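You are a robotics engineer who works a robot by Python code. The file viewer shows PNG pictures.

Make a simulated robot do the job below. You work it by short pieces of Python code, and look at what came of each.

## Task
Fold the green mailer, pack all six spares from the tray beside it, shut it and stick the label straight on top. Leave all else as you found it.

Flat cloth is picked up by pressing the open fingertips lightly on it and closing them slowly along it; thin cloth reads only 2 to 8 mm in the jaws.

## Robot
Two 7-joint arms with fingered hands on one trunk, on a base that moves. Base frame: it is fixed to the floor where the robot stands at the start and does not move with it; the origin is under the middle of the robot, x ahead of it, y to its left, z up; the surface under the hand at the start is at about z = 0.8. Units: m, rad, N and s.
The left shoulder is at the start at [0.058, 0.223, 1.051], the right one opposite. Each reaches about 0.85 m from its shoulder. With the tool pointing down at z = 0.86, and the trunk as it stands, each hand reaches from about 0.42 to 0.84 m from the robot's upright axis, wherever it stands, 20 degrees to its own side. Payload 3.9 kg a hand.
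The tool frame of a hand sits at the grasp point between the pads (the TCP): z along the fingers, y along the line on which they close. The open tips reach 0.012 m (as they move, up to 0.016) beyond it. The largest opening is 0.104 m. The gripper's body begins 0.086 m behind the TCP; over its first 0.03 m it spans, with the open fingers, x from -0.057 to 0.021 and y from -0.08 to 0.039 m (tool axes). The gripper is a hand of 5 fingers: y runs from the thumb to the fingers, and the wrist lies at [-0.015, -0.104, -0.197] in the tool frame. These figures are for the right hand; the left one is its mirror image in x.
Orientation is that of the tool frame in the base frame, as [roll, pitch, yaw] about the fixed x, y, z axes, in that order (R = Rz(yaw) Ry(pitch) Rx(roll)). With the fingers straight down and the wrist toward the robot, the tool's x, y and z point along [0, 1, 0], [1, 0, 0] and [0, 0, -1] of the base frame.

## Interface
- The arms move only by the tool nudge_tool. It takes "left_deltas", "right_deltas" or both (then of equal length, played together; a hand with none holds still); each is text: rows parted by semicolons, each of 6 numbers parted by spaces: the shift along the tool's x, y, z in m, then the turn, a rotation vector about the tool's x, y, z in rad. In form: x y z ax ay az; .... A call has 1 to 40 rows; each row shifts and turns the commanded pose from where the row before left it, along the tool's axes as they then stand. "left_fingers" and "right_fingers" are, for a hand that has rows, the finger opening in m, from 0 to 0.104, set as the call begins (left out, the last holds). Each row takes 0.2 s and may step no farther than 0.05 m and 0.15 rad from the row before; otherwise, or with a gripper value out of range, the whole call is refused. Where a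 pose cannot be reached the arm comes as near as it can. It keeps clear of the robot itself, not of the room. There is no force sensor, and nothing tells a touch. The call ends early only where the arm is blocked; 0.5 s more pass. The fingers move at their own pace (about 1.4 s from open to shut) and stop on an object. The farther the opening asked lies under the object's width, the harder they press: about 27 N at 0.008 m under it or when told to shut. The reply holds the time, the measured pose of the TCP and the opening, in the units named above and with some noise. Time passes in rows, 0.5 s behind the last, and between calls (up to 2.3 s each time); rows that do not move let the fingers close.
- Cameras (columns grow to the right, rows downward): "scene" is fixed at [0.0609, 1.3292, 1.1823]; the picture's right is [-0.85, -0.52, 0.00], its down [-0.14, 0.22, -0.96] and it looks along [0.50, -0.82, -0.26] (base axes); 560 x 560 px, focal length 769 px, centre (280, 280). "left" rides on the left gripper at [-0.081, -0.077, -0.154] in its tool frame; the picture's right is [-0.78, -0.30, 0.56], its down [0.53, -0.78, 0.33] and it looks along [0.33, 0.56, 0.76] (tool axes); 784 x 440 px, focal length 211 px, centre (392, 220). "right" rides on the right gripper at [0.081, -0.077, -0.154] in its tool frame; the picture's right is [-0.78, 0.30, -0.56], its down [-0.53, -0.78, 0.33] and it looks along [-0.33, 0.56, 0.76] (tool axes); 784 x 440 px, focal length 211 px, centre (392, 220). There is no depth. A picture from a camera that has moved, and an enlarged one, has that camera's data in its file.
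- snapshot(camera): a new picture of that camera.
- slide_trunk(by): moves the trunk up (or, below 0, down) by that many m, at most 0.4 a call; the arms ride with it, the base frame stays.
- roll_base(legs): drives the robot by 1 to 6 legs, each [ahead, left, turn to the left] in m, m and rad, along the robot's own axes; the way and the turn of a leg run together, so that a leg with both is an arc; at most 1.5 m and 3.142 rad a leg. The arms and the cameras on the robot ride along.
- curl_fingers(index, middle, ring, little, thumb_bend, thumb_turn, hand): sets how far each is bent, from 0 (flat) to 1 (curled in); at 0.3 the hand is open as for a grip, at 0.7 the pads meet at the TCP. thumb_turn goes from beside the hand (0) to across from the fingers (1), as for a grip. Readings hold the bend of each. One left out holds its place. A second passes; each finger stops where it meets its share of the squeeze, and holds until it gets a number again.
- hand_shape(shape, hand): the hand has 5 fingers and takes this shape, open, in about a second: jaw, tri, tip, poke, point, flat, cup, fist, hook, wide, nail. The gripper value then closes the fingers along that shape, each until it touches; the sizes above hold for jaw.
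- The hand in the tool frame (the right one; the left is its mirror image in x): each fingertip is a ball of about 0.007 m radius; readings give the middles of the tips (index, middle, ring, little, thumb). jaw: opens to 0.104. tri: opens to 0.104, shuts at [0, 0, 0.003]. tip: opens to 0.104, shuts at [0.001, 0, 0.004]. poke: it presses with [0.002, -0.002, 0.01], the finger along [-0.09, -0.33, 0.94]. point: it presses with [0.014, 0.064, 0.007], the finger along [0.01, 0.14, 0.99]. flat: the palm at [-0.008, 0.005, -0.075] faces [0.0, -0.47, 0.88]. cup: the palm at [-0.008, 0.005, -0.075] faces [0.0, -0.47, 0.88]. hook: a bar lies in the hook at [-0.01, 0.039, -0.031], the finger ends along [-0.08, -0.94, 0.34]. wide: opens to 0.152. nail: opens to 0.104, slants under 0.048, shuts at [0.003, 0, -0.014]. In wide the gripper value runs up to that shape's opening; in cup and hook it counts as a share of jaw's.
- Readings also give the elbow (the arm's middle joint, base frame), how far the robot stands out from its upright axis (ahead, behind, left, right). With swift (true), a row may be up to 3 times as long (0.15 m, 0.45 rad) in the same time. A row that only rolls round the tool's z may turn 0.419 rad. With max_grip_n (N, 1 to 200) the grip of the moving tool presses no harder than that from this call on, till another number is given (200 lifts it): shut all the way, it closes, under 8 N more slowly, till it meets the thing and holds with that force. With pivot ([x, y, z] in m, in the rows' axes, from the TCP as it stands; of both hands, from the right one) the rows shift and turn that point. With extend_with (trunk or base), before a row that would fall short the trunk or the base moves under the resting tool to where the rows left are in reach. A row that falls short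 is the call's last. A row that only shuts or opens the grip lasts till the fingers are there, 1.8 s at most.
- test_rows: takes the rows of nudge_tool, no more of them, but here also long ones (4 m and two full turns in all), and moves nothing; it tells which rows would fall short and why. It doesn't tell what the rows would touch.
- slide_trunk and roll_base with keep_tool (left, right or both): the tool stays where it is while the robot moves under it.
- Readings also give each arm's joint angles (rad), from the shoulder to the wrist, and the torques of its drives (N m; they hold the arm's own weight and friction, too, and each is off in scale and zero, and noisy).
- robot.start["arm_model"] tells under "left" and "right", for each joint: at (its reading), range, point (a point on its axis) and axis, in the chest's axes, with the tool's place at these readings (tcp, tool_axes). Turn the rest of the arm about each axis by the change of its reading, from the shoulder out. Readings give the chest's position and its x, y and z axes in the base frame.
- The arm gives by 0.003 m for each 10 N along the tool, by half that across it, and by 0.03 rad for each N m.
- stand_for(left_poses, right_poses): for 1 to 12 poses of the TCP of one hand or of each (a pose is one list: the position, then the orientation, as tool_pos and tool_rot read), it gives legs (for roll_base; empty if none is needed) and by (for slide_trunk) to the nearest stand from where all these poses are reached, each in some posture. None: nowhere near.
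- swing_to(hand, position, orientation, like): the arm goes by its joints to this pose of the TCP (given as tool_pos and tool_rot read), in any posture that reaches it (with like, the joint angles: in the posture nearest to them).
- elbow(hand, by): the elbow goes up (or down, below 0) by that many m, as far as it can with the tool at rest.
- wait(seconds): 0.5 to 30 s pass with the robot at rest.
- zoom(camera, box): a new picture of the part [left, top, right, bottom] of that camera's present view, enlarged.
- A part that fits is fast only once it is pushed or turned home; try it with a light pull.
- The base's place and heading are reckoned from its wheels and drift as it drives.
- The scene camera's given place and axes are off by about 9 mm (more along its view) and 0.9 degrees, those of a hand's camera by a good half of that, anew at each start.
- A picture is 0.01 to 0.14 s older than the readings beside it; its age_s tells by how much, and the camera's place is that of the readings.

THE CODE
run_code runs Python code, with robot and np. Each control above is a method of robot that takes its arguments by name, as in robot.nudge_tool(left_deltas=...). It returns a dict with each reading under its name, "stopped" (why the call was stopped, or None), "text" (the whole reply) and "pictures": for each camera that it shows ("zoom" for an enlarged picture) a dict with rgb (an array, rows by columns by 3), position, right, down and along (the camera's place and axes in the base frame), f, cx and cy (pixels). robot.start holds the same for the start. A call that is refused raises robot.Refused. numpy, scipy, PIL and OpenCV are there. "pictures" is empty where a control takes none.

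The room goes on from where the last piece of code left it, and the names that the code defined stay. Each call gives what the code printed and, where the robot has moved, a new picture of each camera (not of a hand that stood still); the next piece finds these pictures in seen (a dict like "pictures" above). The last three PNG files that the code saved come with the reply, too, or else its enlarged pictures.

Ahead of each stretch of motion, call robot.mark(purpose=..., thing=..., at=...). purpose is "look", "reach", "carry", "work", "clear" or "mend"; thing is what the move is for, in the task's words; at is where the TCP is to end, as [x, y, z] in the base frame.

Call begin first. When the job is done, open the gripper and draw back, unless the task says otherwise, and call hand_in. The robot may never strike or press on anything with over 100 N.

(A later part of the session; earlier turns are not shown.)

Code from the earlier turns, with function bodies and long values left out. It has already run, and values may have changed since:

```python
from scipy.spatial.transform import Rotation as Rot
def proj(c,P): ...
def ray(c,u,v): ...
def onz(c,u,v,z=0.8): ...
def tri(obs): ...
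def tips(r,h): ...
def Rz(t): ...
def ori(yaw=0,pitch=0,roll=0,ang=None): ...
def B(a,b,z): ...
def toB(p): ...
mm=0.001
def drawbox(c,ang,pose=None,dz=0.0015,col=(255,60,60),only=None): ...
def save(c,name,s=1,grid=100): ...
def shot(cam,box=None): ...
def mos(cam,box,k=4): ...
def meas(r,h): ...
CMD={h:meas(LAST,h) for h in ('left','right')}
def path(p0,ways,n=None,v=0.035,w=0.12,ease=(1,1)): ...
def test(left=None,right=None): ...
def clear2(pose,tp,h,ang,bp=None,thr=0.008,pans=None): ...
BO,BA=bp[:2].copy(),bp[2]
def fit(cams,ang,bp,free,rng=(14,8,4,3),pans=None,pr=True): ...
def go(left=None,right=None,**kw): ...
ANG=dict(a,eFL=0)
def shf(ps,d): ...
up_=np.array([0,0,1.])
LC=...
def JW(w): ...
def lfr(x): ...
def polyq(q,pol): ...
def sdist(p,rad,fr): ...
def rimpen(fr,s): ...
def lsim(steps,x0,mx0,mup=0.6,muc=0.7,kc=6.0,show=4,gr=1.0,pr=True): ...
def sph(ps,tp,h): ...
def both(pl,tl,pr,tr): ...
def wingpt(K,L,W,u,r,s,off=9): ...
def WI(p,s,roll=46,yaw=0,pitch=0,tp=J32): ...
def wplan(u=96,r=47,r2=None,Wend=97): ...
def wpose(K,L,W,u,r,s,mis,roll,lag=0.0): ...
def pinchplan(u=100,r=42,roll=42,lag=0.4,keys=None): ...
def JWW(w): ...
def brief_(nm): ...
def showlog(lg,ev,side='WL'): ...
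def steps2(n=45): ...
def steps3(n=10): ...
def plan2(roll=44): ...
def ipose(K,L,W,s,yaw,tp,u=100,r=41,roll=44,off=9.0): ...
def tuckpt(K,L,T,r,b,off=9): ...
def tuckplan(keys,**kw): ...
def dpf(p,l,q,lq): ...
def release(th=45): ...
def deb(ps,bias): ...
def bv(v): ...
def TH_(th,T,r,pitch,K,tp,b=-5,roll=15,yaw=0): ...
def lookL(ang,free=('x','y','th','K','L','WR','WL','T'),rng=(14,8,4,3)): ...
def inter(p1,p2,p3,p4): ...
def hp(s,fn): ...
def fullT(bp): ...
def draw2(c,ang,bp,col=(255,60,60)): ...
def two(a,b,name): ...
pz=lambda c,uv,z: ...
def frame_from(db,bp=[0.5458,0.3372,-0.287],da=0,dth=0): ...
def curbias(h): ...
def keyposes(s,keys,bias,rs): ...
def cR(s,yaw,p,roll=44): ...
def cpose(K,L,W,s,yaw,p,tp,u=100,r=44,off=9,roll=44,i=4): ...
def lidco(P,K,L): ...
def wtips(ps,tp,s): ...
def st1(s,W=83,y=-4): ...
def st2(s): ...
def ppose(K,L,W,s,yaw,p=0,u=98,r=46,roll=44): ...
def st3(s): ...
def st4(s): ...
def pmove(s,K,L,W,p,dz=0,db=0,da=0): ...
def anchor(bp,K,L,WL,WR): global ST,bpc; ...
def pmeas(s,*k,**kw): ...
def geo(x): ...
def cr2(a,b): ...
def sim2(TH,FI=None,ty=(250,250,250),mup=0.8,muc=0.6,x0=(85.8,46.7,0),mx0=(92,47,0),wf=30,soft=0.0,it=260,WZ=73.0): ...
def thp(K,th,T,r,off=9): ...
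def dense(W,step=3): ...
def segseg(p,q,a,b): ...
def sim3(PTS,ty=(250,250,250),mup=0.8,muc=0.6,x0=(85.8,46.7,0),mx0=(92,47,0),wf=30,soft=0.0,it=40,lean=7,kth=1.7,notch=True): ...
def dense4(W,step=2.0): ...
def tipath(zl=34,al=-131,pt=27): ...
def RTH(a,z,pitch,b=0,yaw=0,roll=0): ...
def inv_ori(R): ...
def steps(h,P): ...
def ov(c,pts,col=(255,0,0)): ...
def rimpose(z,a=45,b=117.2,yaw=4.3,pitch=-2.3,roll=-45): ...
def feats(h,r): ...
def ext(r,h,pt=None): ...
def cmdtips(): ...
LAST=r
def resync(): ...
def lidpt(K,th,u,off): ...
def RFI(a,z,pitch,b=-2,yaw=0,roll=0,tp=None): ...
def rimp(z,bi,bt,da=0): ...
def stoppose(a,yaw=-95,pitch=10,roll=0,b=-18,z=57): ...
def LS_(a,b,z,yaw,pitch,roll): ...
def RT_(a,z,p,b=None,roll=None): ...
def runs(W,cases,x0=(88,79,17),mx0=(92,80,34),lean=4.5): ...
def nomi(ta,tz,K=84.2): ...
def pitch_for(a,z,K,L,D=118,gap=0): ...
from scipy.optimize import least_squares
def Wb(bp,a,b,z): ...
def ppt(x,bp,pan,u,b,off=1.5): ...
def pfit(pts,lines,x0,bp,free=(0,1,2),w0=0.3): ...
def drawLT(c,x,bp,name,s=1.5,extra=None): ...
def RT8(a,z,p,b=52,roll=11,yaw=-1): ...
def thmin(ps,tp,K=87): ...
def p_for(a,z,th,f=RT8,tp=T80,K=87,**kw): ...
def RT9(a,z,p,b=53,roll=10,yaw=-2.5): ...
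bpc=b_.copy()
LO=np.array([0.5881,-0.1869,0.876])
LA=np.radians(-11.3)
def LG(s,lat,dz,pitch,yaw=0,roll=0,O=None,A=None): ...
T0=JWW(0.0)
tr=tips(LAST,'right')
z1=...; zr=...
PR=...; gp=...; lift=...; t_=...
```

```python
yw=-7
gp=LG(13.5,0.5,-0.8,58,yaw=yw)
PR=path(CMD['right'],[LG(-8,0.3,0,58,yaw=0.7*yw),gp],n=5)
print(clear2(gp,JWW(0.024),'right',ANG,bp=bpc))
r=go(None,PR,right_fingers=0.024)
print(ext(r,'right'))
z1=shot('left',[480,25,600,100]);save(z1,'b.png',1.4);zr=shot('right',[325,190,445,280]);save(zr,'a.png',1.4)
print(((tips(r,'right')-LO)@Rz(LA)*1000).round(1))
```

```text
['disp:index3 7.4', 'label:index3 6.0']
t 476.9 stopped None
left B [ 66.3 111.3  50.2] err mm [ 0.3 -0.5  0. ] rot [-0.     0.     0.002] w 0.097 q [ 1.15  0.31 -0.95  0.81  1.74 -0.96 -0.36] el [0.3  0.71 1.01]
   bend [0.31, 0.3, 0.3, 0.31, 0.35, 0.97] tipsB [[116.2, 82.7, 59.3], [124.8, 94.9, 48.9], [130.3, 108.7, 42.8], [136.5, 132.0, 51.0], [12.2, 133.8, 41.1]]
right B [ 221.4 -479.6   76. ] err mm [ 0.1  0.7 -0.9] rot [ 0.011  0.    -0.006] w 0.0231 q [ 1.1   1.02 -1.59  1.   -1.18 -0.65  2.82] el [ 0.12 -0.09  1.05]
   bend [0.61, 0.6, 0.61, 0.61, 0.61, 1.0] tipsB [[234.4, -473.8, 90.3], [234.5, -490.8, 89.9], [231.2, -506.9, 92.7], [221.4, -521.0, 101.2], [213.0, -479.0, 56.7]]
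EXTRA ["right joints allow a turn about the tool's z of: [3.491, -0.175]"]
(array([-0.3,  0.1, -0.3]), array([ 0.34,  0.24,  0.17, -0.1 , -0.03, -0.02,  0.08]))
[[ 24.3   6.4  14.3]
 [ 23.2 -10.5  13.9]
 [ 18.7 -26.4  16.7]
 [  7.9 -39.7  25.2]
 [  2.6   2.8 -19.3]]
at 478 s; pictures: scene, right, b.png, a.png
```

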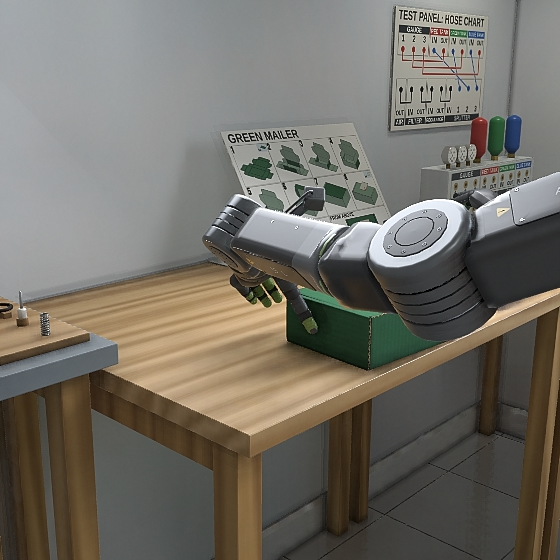

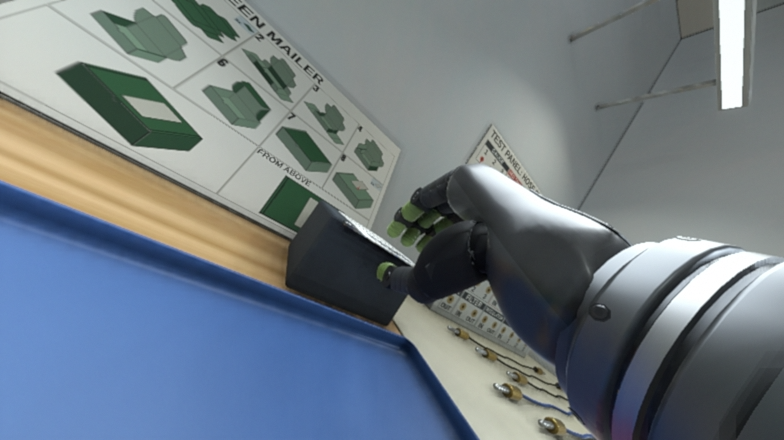

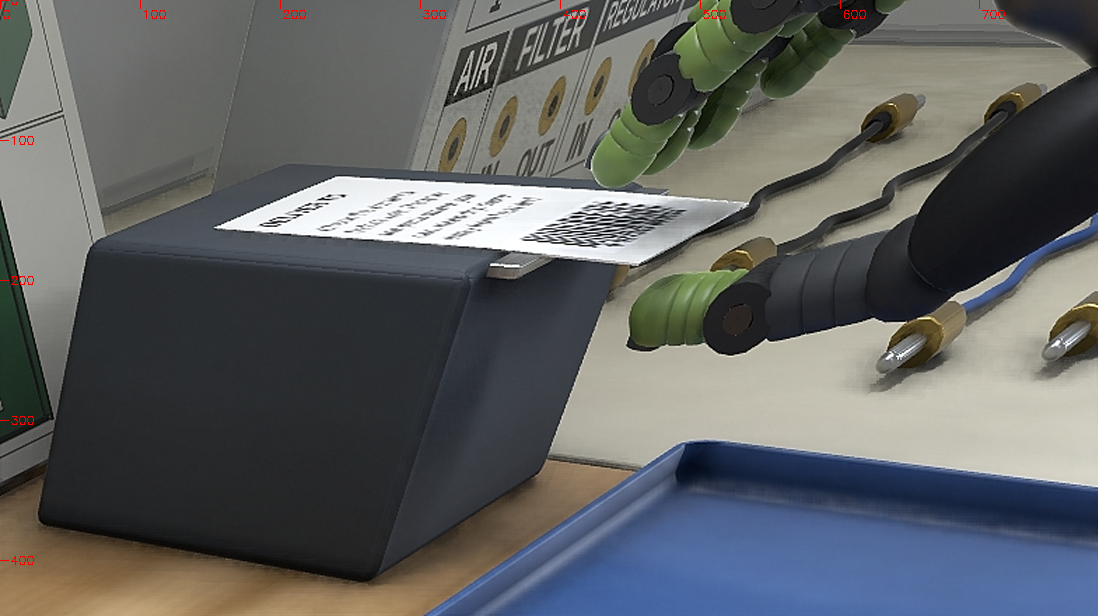

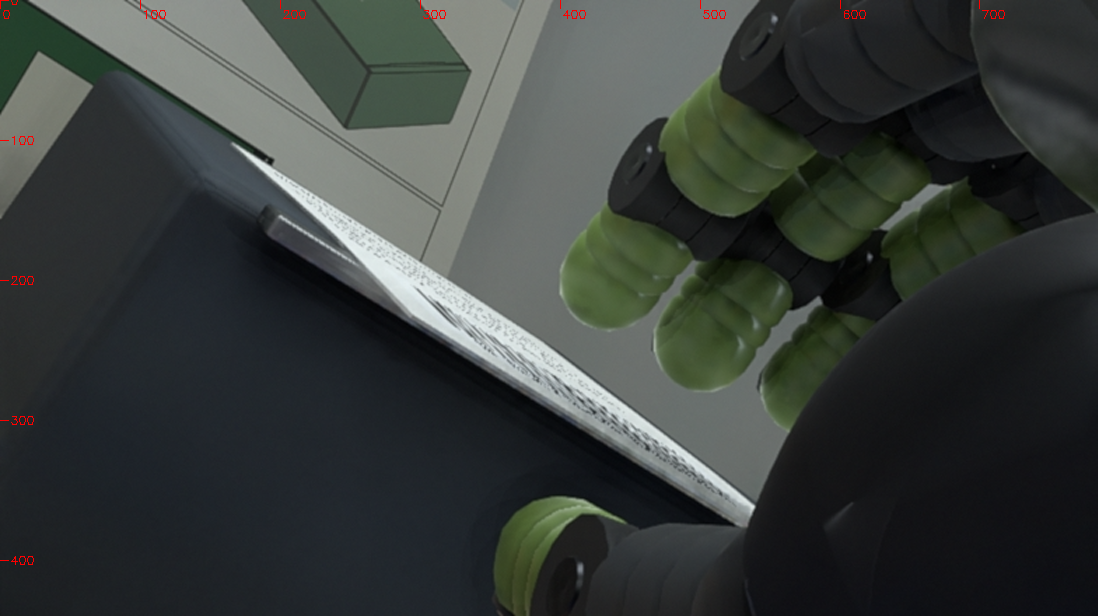

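```python
g2=shf(CMD['right'],up_*0.0015)
r=go(None,[g2,g2,g2],right_fingers=0.0,max_grip_n=15)
print(ext(r,'right'))
z1=shot('left',[480,25,600,100]);save(z1,'b.png',1.4);zr=shot('right',[325,190,445,280]);save(zr,'a.png',1.4)
print(((tips(r,'right')-LO)@Rz(LA)*1000).round(1))
```

```text
t 480.9 stopped None
left B [ 66.1 111.4  50.4] err mm [ 0.  -0.5  0.2] rot [-0.     0.     0.002] w 0.097 q [ 1.15  0.31 -0.95  0.8   1.74 -0.96 -0.36] el [0.3  0.71 1.01]
   bend [0.31, 0.3, 0.3, 0.31, 0.35, 0.97] tipsB [[116.0, 82.7, 59.5], [124.6, 94.9, 49.1], [130.1, 108.7, 43.0], [136.2, 132.1, 51.2], [12.0, 133.8, 41.3]]
right B [ 221.3 -479.9   80.7] err mm [-0.   0.5  2.3] rot [ 0.007 -0.    -0.006] w 0.0 q [ 1.11  1.03 -1.58  1.   -1.17 -0.65  2.81] el [ 0.12 -0.09  1.05]
   bend [0.68, 0.7, 0.7, 0.71, 0.69, 1.0] tipsB [[228.3, -474.0, 82.0], [228.1, -490.7, 83.6], [223.7, -506.4, 86.3], [212.9, -522.0, 93.3], [218.9, -479.6, 69.1]]
EXTRA ["right joints allow a turn about the tool's z of: [3.491, -0.349]"]
(array([-1. ,  0.2,  1. ]), array([-0.41, -0.31, -0.49, -0.46, -0.04,  0.12,  0.05]))
[[ 18.2   6.7   6. ]
 [ 16.8 -10.    7.6]
 [ 11.3 -25.3  10.3]
 [ -0.6 -40.1  17.3]
 [  8.4   1.8  -6.9]]
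at 482 s; pictures: scene, right, b.png, a.png
```

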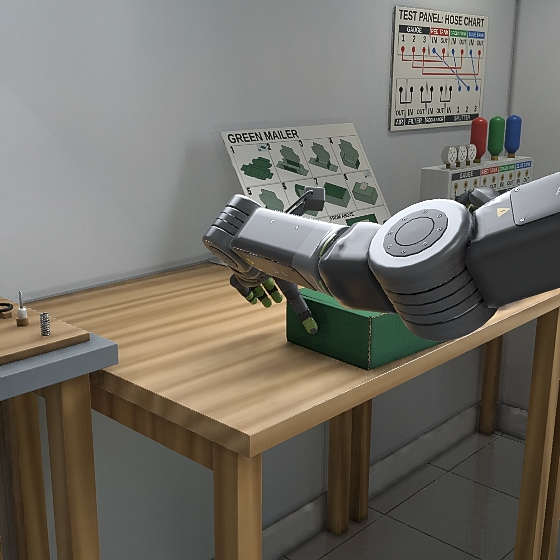

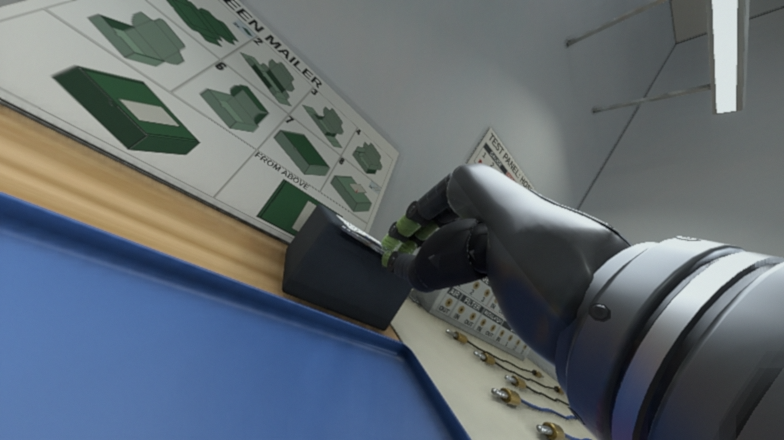

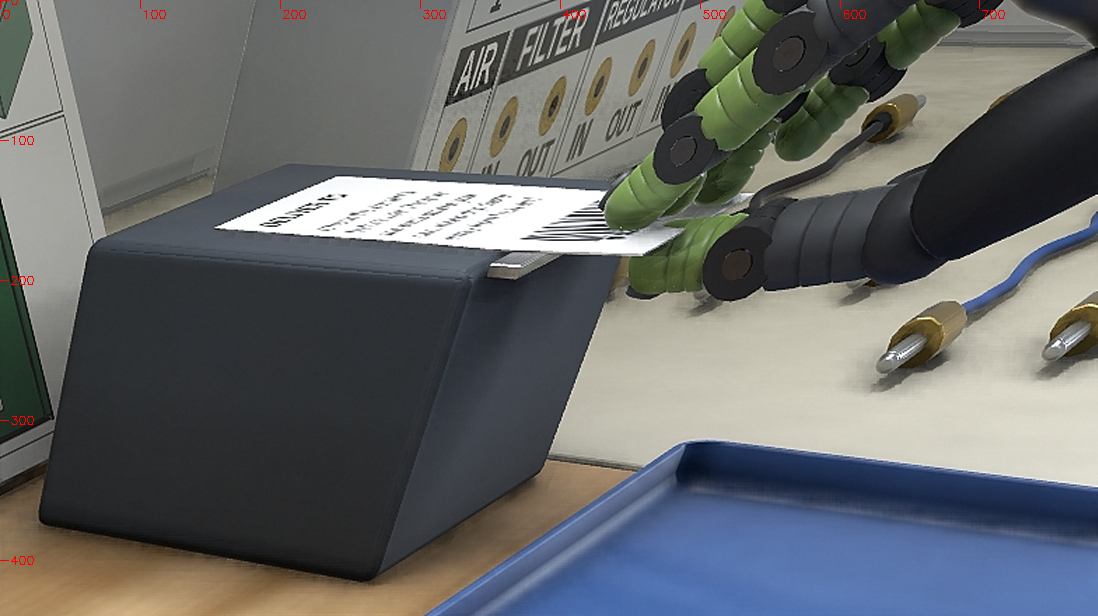

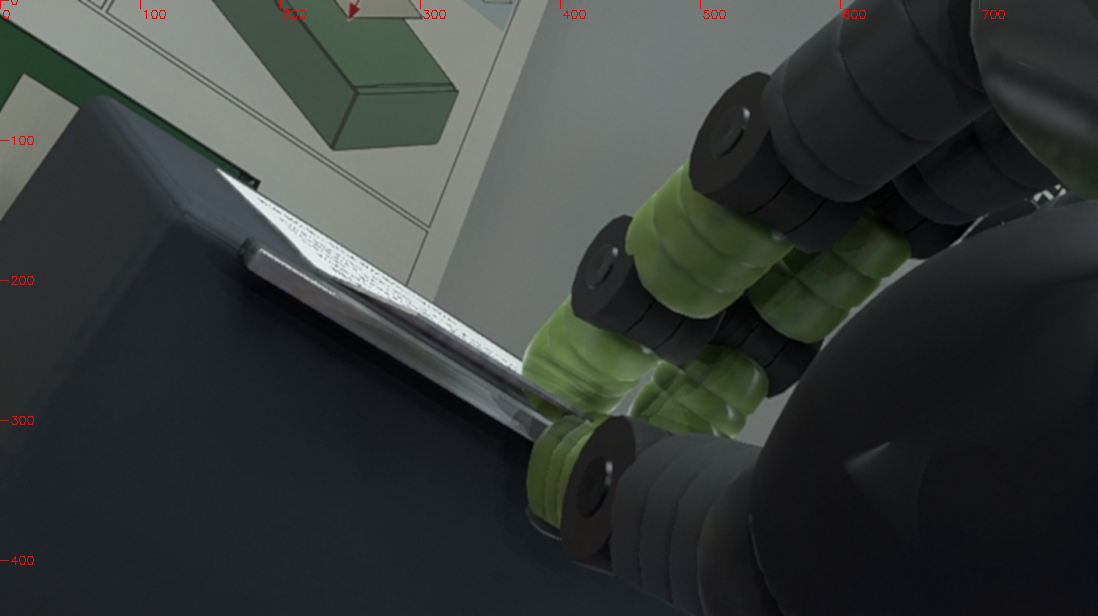

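```python
l1=LG(14.5,0.5,22,60,yaw=yw)
PR=path(CMD['right'],[l1],n=4)
robot.mark(purpose='work',thing='peel the label off its dispenser',at=[float(x) for x in l1[0]])
r=go(None,PR)
print(ext(r,'right'))
z1=shot('left',[480,15,600,90]);save(z1,'b.png',1.4);zr=shot('right',[310,190,445,300]);save(zr,'a.png',1.4)
print(((tips(r,'right')-LO)@Rz(LA)*1000).round(1))
```

```text
t 483.1 stopped None
left B [ 66.3 111.4  50.2] err mm [ 0.2 -0.4  0. ] rot [-0.     0.     0.002] w 0.097 q [ 1.15  0.31 -0.95  0.8   1.74 -0.96 -0.36] el [0.3  0.71 1.01]
   bend [0.31, 0.3, 0.3, 0.31, 0.35, 0.97] tipsB [[116.2, 82.8, 59.3], [124.8, 95.0, 48.9], [130.3, 108.8, 42.8], [136.4, 132.1, 51.0], [12.2, 133.9, 41.1]]
right B [ 221.6 -479.7   99.5] err mm [-0.6  0.6 -0.2] rot [ 0.012 -0.001 -0.011] w 0.0 q [ 1.12  1.05 -1.57  1.03 -1.18 -0.66  2.79] el [ 0.12 -0.09  1.06]
   bend [0.7, 0.71, 0.72, 0.72, 0.69, 1.0] tipsB [[228.0, -474.0, 100.6], [225.8, -490.1, 100.6], [218.9, -506.5, 100.0], [210.6, -521.2, 107.4], [220.2, -478.1, 92.4]]
EXTRA ["right joints allow a turn about the tool's z of: [3.665, -0.349]"]
(array([ 0.9,  0.1, -0. ]), array([-0.12,  0.38, -0.02,  0.1 ,  0.03,  0.06,  0.03]))
[[ 17.9   6.7  24.6]
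 [ 14.5  -9.3  24.6]
 [  6.5 -25.   24. ]
 [ -2.9 -39.2  31.4]
 [  9.8   3.2  16.4]]
at 484 s; pictures: scene, right, b.png, a.png
```

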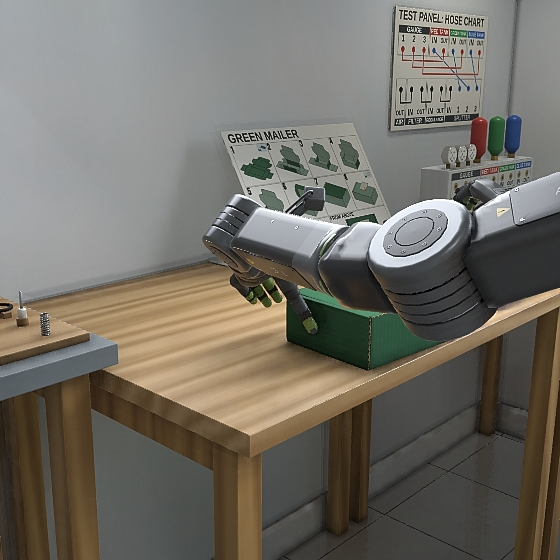

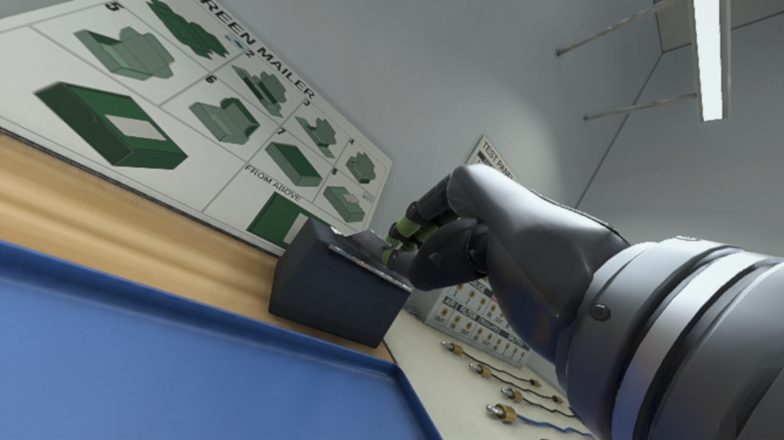

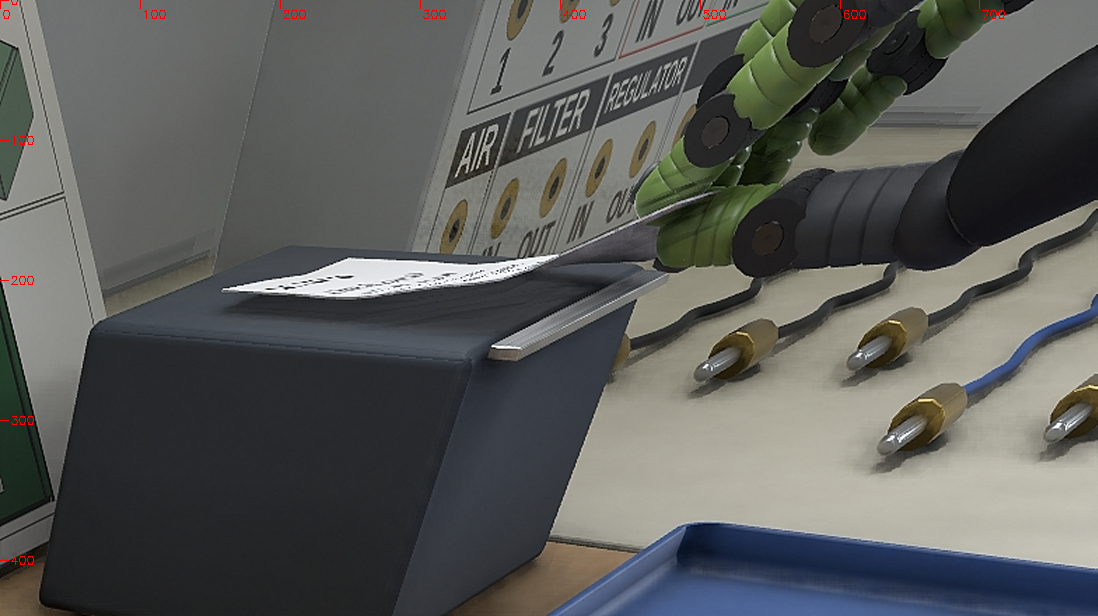

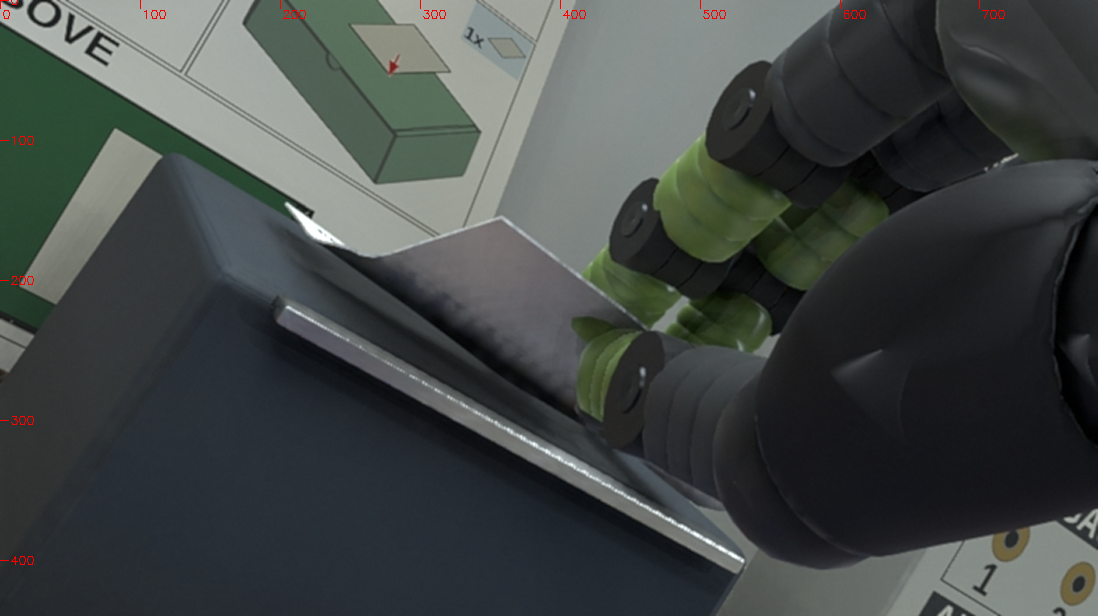

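```python
c1=LG(6,6,52,64,yaw=yw);c2=LG(-40,60,82,70,yaw=yw-1)
c3=(B(-0.062,-0.235,0.160),ori(-7,74,0))
PR=path(CMD['right'],[c1,c2,c3],v=0.036,w=0.1);print(len(PR),c3[0])
for p in PR: print(p[0].round(3),clear2(p,T0,'right',ANG,bp=bpc,thr=0.015))
fin=[(B(-0.05,-0.019,0.125),ori(-7,75,0)),(B(-0.045,-0.019,0.098),ori(-7,75,0))]
t_=test(None,PR+path(c3,fin,v=0.04))
```

```text
13 [0.391  0.1237 0.96  ]
[ 0.596 -0.186  0.917] []
[ 0.587 -0.174  0.938] []
[ 0.571 -0.144  0.954] []
[ 0.554 -0.113  0.959] []
[ 0.536 -0.084  0.959] []
[ 0.518 -0.055  0.96 ] []
[ 0.499 -0.026  0.96 ] []
[0.479 0.003 0.96 ] []
[0.459 0.032 0.96 ] []
[0.438 0.062 0.96 ] []
[0.416 0.091 0.96 ] []
[0.399 0.113 0.96 ] []
[0.391 0.124 0.96 ] []
every row is in reach
right fingertips at the last pose, as now bent (base frame): [[0.469, 0.33, 0.9], [0.463, 0.317, 0.9], [0.452, 0.303, 0.899], [0.437, 0.293, 0.903], [0.463, 0.328, 0.89]]
at 486 s; pictures: scene
```

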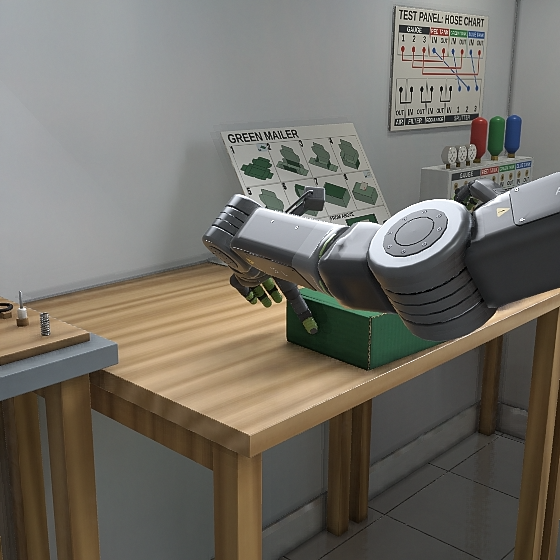

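```python
robot.mark(purpose='carry',thing='the label',at=[float(x) for x in fin[-1][0]])
r=go(None,PR)
zl=shot('left',[520,40,784,220]);save(zl,'b.png',1.5);zr=shot('right',[290,170,470,320]);save(zr,'a.png',1.4)
```

```text
t 489.1 stopped None
left B [ 66.2 111.6  50.3] err mm [ 0.1 -0.2  0.1] rot [-0.     0.     0.002] w 0.097 q [ 1.16  0.31 -0.98  0.8   1.77 -0.95 -0.37] el [0.3  0.7  1.01]
   bend [0.31, 0.3, 0.3, 0.31, 0.35, 0.97] tipsB [[116.0, 82.9, 59.4], [124.6, 95.1, 49.0], [130.1, 108.9, 42.9], [136.3, 132.3, 51.1], [12.0, 134.0, 41.2]]
right B [ -63.4 -234.   162.9] err mm [-1.4  1.   2.9] rot [ 0.011  0.001 -0.007] w 0.0 q [ 0.87  1.01 -1.67  2.26 -1.13 -1.8   1.77] el [ 0.1  -0.08  1.01]
   bend [0.71, 0.71, 0.72, 0.72, 0.69, 1.0] tipsB [[-58.6, -228.3, 164.3], [-59.5, -245.0, 165.9], [-68.1, -260.5, 162.9], [-79.0, -274.5, 168.3], [-63.0, -232.5, 155.6]]
EXTRA ["right joints allow a turn about the tool's z of: [2.618, -4.712]"]
at 490 s; pictures: scene, right, b.png, a.png
```

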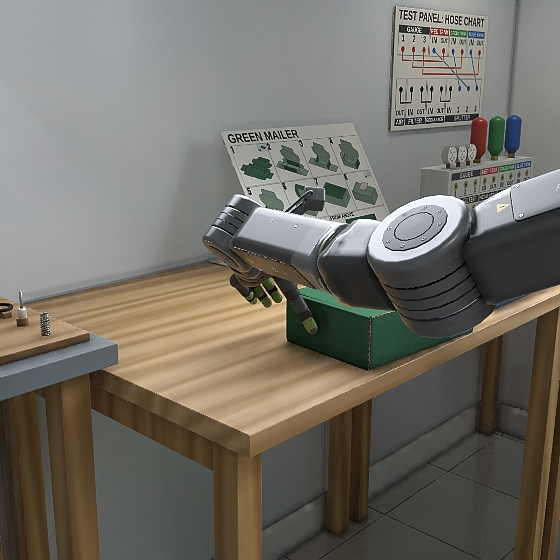

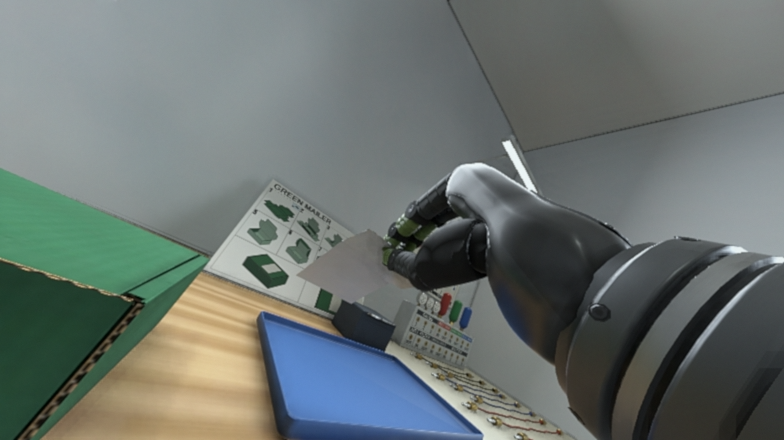

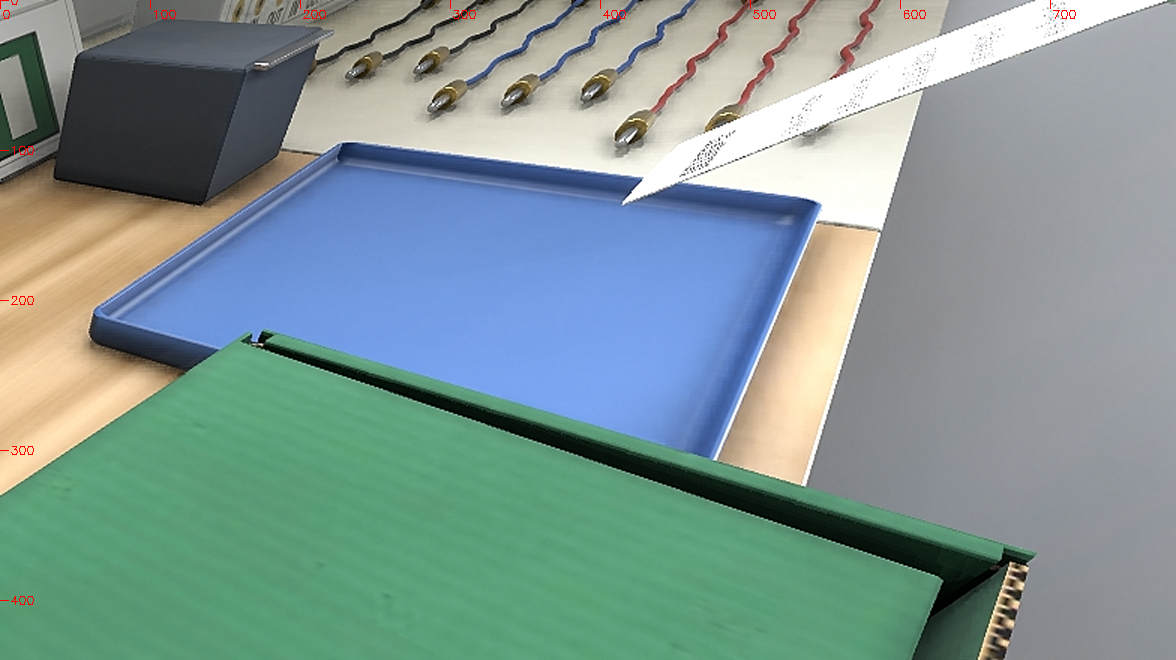

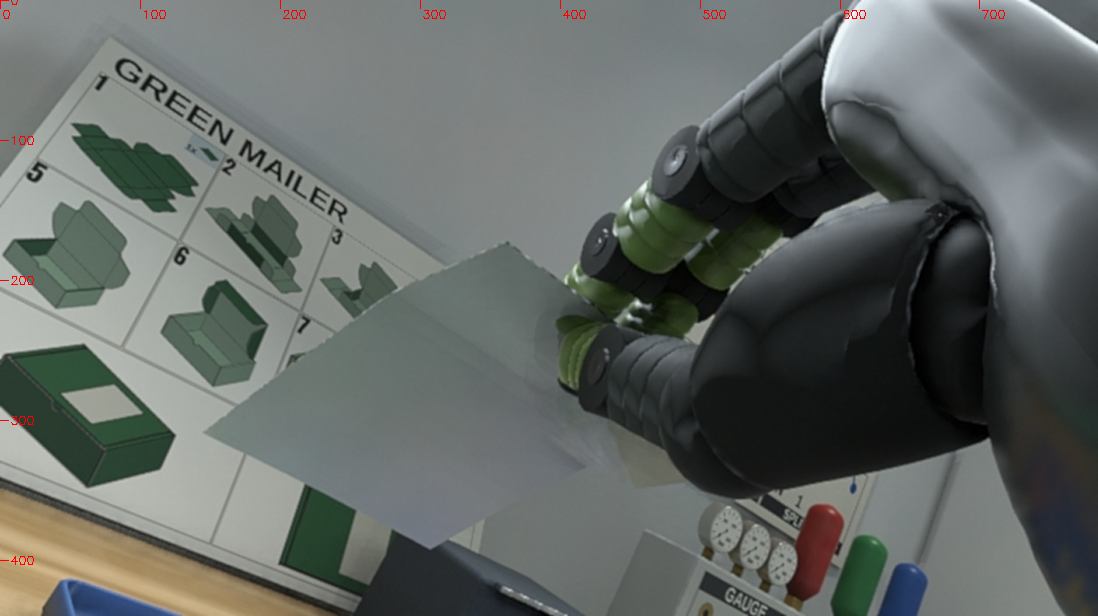

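```python
zl=shot('left',[630,0,784,120]);save(zl,'b.png',1.5)
cl=mos('left',None,2);save(cl,'c.png',0.8)
```

```text
at 493 s; pictures: b.png, c.png
```

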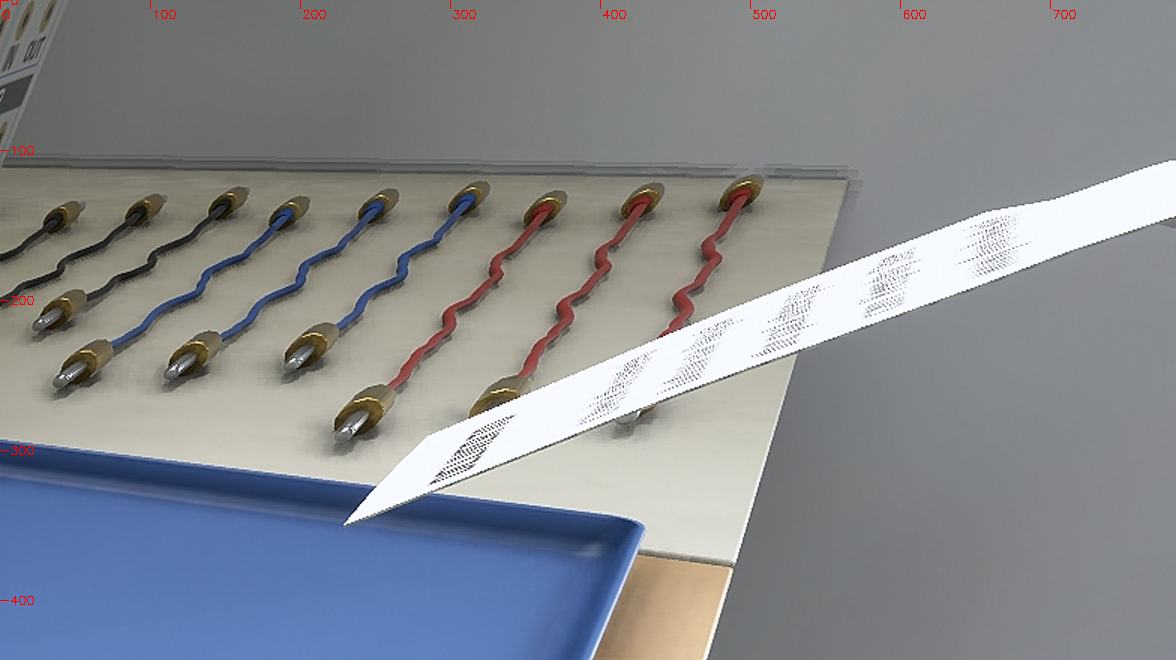

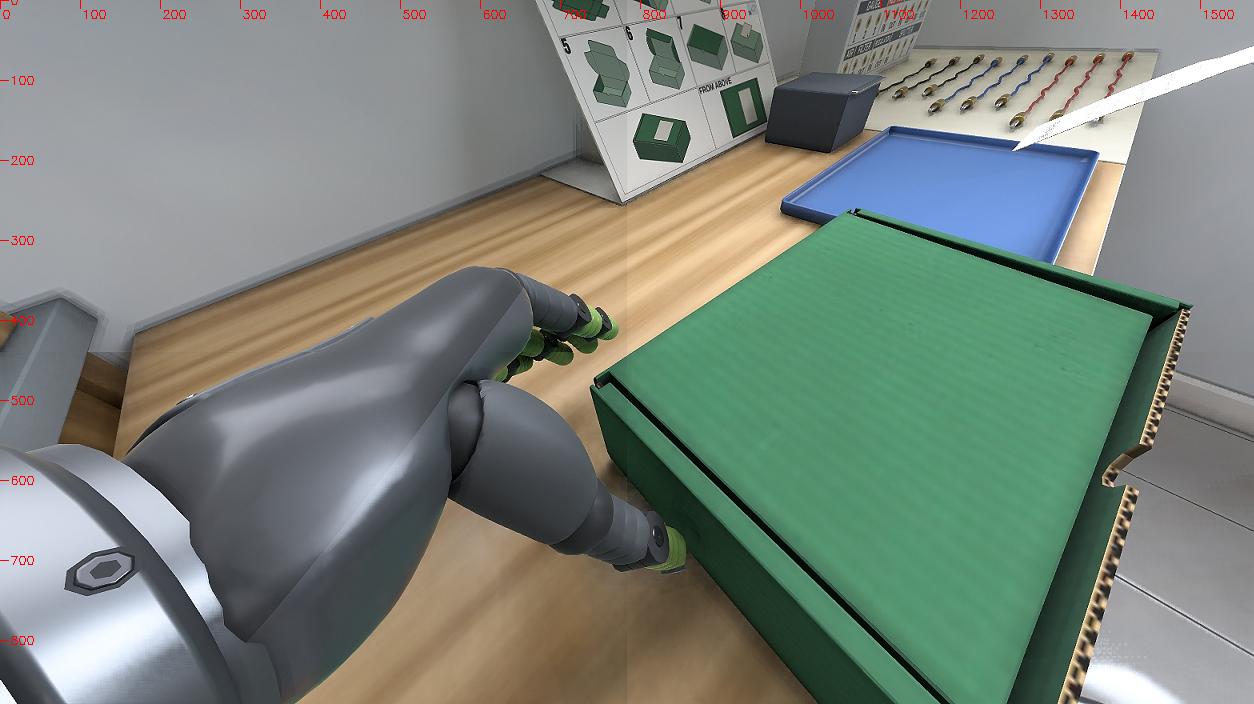

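```python
pm=meas(LAST,'right')
FLc,e1=tri([(zl,229,350),(zr,145.5,309)]);FRc,e2=tri([(zl,285,290),(zr,307,392)])
print((toB(FLc)*1000).round(1),e1,(toB(FRc)*1000).round(1),e2,np.linalg.norm(FLc-FRc))
print('tool',((FLc-pm[0])@pm[1]*1000).round(1),((FRc-pm[0])@pm[1]*1000).round(1))
# strip model in the tool frame
def strip(v,n=7):
    o=v[:3];R=Rot.from_rotvec(v[3:6]).as_matrix()@np.array([[0,1,0],[0,0,1],[1,0,0.]]);k=v[6]
    s=np.linspace(0,114,n);ph=k*s/114;seg=np.diff(s);pm_=(ph[1:]+ph[:-1])/2
    X=np.r_[0,np.cumsum(seg*np.cos(pm_))];Z=np.r_[0,np.cumsum(-seg*np.sin(pm_))]
    Lf=np.c_[X,np.full(n,37.6),Z]@R.T+o;Rt=np.c_[X,np.full(n,-37.6),Z]@R.T+o
    return Lf,Rt
def perp(c,u,w,P):
    d=ray(c,u,w);d=np.array(d[1] if isinstance(d,tuple) else d);d/=np.linalg.norm(d);e=P-c['position'];return (e-(e@d)*d)*1000
def lfit(obs,pm,v0=None):
    def res(v):
        Lf,Rt=strip(v);W_=lambda q:pm[0]+pm[1]@q*mm
        D={'FL':Lf[-1],'FR':Rt[-1],'NL':Lf[0],'NR':Rt[0]}
        return np.r_[np.concatenate([perp(c,u,w,W_(D[k]))*wt for c,u,w,k,wt in obs]),0.5*(v[1]-0.5),v[6]*2]
    s=least_squares(res,np.array([0,0,-10,0,0,0,0.1]) if v0 is None else v0);print(s.x.round(3),s.fun.round(1));return s.x
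obs=[(zl,229,350,'FL',0.6),(zl,285,290,'FR',0.6),(zr,145.5,309,'FL',1),(zr,307,392,'FR',1),(zr,363,172,'NL',1)]
vL=lfit(obs,pm)
Lf,Rt=strip(vL)
for q in(Lf,Rt): print((np.array([toB(pm[0]+pm[1]@x*mm) for x in q])*1000).round(1)[[0,2,4,6]].tolist())
print(np.degrees(vL[3:]))
```

```text
[  23.6 -191.    99.4] [0.0008574782253125977, 0.0008574782253125356] [  27.3 -265.9   97.2] [0.0011178310838349333, 0.0011178310838349105] 0.07502969978095686
tool [ 53.5 -37.2  95.9] [-20.4 -36.2 108.7]
[-2.194 -2.411 -1.159 -0.055  0.183 -0.015  0.741] [ 0.2  0.2 -0.9  0.7  0.1 -0.9 -0.2 -0.4  0.1 -0.  -0.1  0.7 -0.1  0.2  1.  -1.5  1.5]
[[-67.7, -198.5, 161.9], [-32.3, -196.0, 148.7], [-1.1, -193.5, 127.2], [23.8, -191.3, 98.7]]
[[-63.2, -273.5, 160.0], [-27.7, -271.0, 146.7], [3.4, -268.6, 125.2], [28.4, -266.3, 96.7]]
[-3.1628 10.4611 -0.8553 42.4373]
at 493 s; pictures: none, as the robot has not moved
```

```python
Fm=(FLc+FRc)/2;Fm_t=(Fm-pm[0])@pm[1]
Rc=Rz(BA)@Rot.from_euler('zx',[-3.3,-1.2],degrees=True).as_matrix()@Rz(BA).T
Rh=Rc@CMD['right'][1];Rreal=Rc@pm[1]
print(inv_ori(Rh),[( (Rreal@((q-pm[0])@pm[1]))@Rz(BA)*1000).round(1) for q in(FLc,FRc)])
TA,TBb=2.5,-19.3
def hov(a,b,z): return (B(a*mm,b*mm,z*mm)-Rreal@Fm_t-(pm[0]-CMD['right'][0])*0.6,Rh)
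h1=hov(TA+48,-90,98);h2=hov(TA+57,TBb,85)
PR=path(CMD['right'],[h1,h2],v=0.032,w=0.1);print(len(PR))
for p in PR: print((toB(p[0])*1000).round(0),clear2(p,T0,'right',ANG,bp=bpc,thr=0.015))
t_=test(None,PR)
```

```text
[-6.1335 74.1716 -4.3324] [array([ 89.3,  36.6, -64.3]), array([ 88.7, -38.4, -64.9])]
9
[ -59. -222.  160.] []
[ -55. -197.  160.] []
[ -50. -167.  161.] []
[ -45. -138.  161.] []
[ -40. -109.  161.] []
[-36. -80. 160.] []
[-32. -51. 156.] []
[-30. -29. 150.] []
[-29. -19. 148.] []
every row is in reach
right fingertips at the last pose, as now bent (base frame): [[0.487, 0.328, 0.949], [0.479, 0.313, 0.951], [0.467, 0.3, 0.948], [0.451, 0.291, 0.954], [0.48, 0.325, 0.94]]
at 495 s; pictures: scene
```

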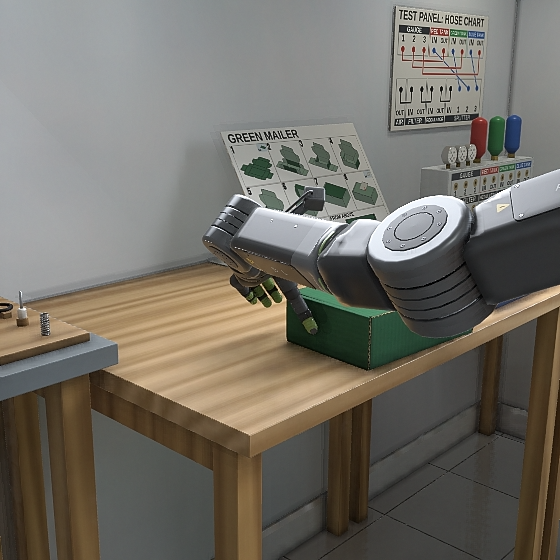

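```python
r=go(None,PR)
zl=shot('left',[400,90,700,260]);save(zl,'b.png',1.6);zr=shot('right',[250,190,450,340]);save(zr,'a.png',1.5)
```

```text
t 500.1 stopped None
left B [ 65.9 111.4  50.9] err mm [-0.2 -0.4  0.7] rot [-0.001 -0.001  0.002] w 0.097 q [ 1.16  0.32 -0.98  0.8   1.77 -0.95 -0.37] el [0.3  0.71 1.01]
   bend [0.31, 0.3, 0.3, 0.31, 0.35, 0.97] tipsB [[115.8, 82.8, 60.0], [124.4, 95.0, 49.6], [129.8, 108.8, 43.5], [136.0, 132.2, 51.7], [11.7, 133.8, 41.7]]
right B [-30.7 -18.2 145.6] err mm [-2.   0.7 -2.2] rot [ 0.009 -0.    -0.01 ] w 0.0 q [ 0.75  0.26 -1.39  1.74 -1.22 -1.72  1.43] el [0.18 0.11 0.9 ]
   bend [0.71, 0.71, 0.72, 0.72, 0.69, 1.0] tipsB [[-25.6, -12.8, 146.8], [-29.0, -28.4, 147.7], [-36.9, -44.5, 146.2], [-48.7, -57.6, 151.9], [-30.2, -16.9, 138.3]]
EXTRA ["right joints allow a turn about the tool's z of: [1.222, -5.061]"]
at 501 s; pictures: scene, right, b.png, a.png
```

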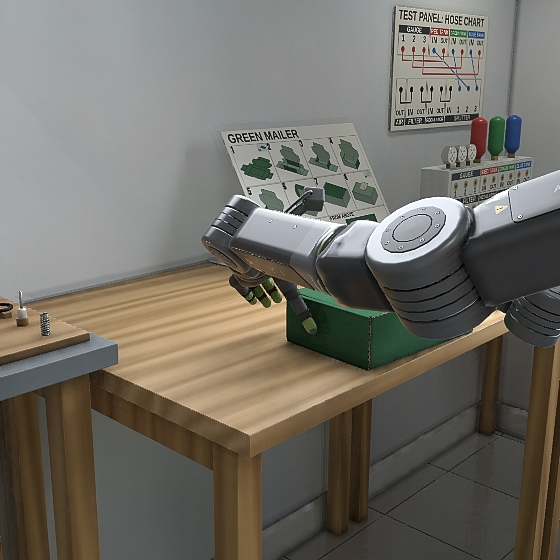

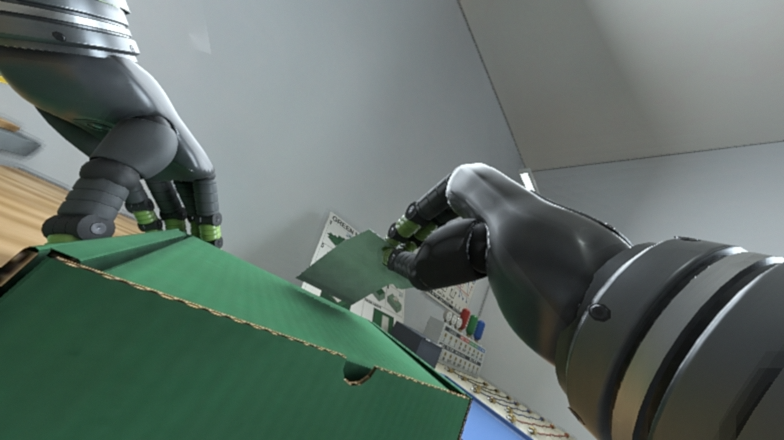

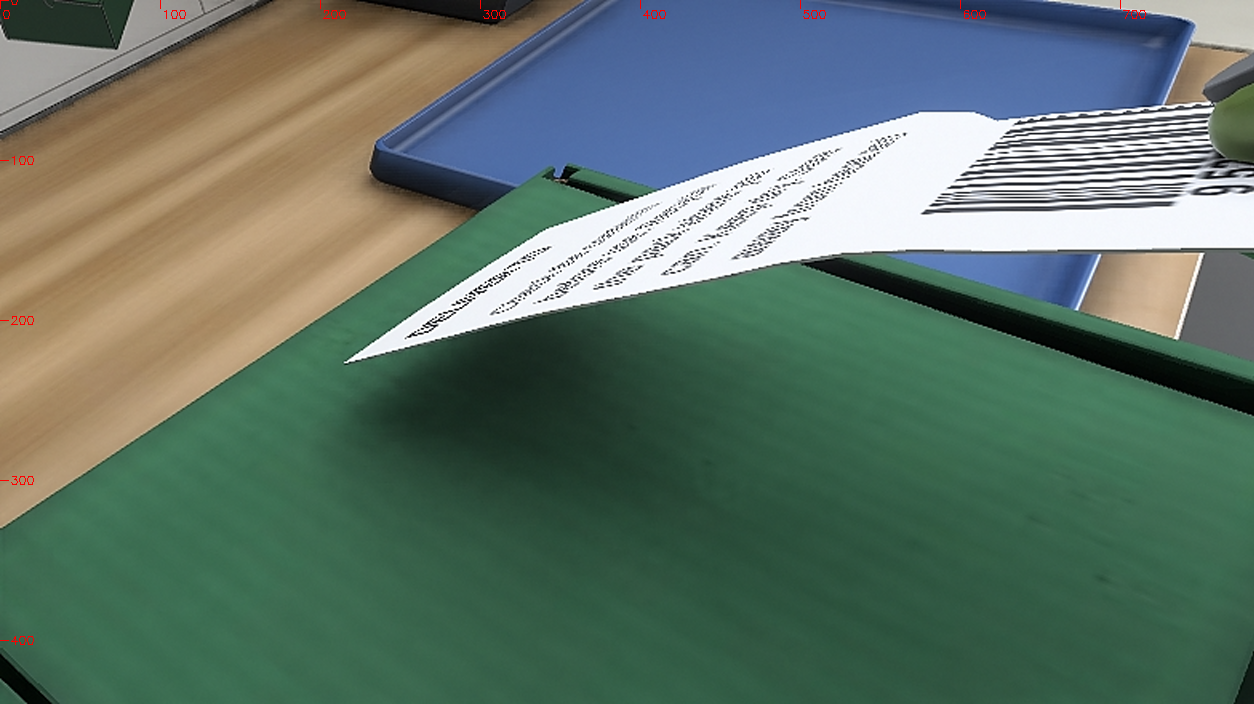

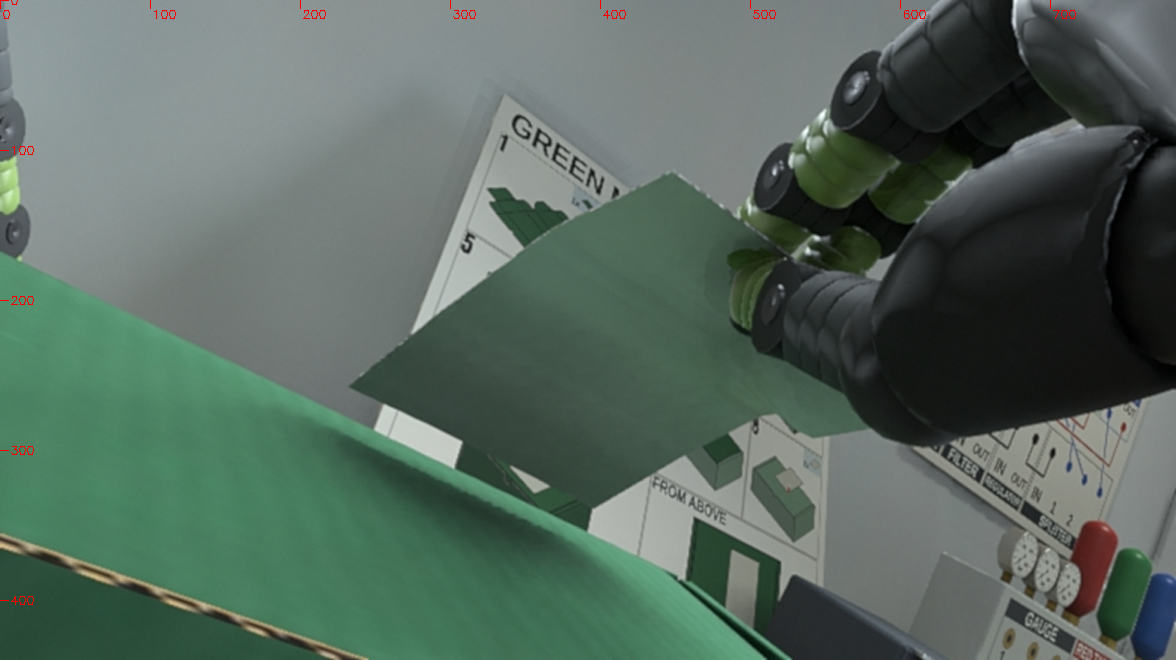

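```python
cl,cr,cs=mos('left',None,2),mos('right',None,2),shot('scene',[170,90,550,470])
a_,b_=fit([cl,cr,cs],ANG,bpc,['x','y','th'],rng=(8,4,3),pans=['F','SL','SR'])
print(toB(np.r_[b_[:2],0.8])*1000,np.degrees(b_[2]-bpc[2]))
FLc,e1=tri([(zl,215,227.5),(zr,232.5,257)]);FRc,e2=tri([(zl,342,143),(zr,394,339)])
print((toB(FLc)*1000).round(1),e1,(toB(FRc)*1000).round(1),e2,np.linalg.norm(FLc-FRc))
# lid corners seen by the left camera, on the lid's own plane
for nm,(u,w),z in(('back-left',(611/0.8,371/0.8),73.6),('back-right',(848/0.8,214/0.8),73.6),('front-right',(1151/0.8,314/0.8),69.0)):
    print(nm,(toB(onz(cl,u,w,0.8+z*mm))*1000).round(1))
save(drawbox(cl,ANG,b_),'a.png',0.8);save(drawbox(cr,ANG,b_),'b.png',0.8)
```

```text
fit {'x': 0.5139, 'y': 0.3338, 'th': -0.2691} n 330 inl 206 med 0.62
[0.5813 0.2423 0.    ] 0.005472635289528414
[61.8 13.6 82.1] [0.0006056122963174971, 0.0006056122963175294] [ 59.2 -61.4  82.2] [0.0011442350732973469, 0.0011442350732974726] 0.0751134826746056
back-left [ 80.1 108.4  73.6]
back-right [  77.6 -104.1   73.6]
front-right [ -69.1 -106.7   69. ]
at 504 s; pictures: a.png, b.png
```

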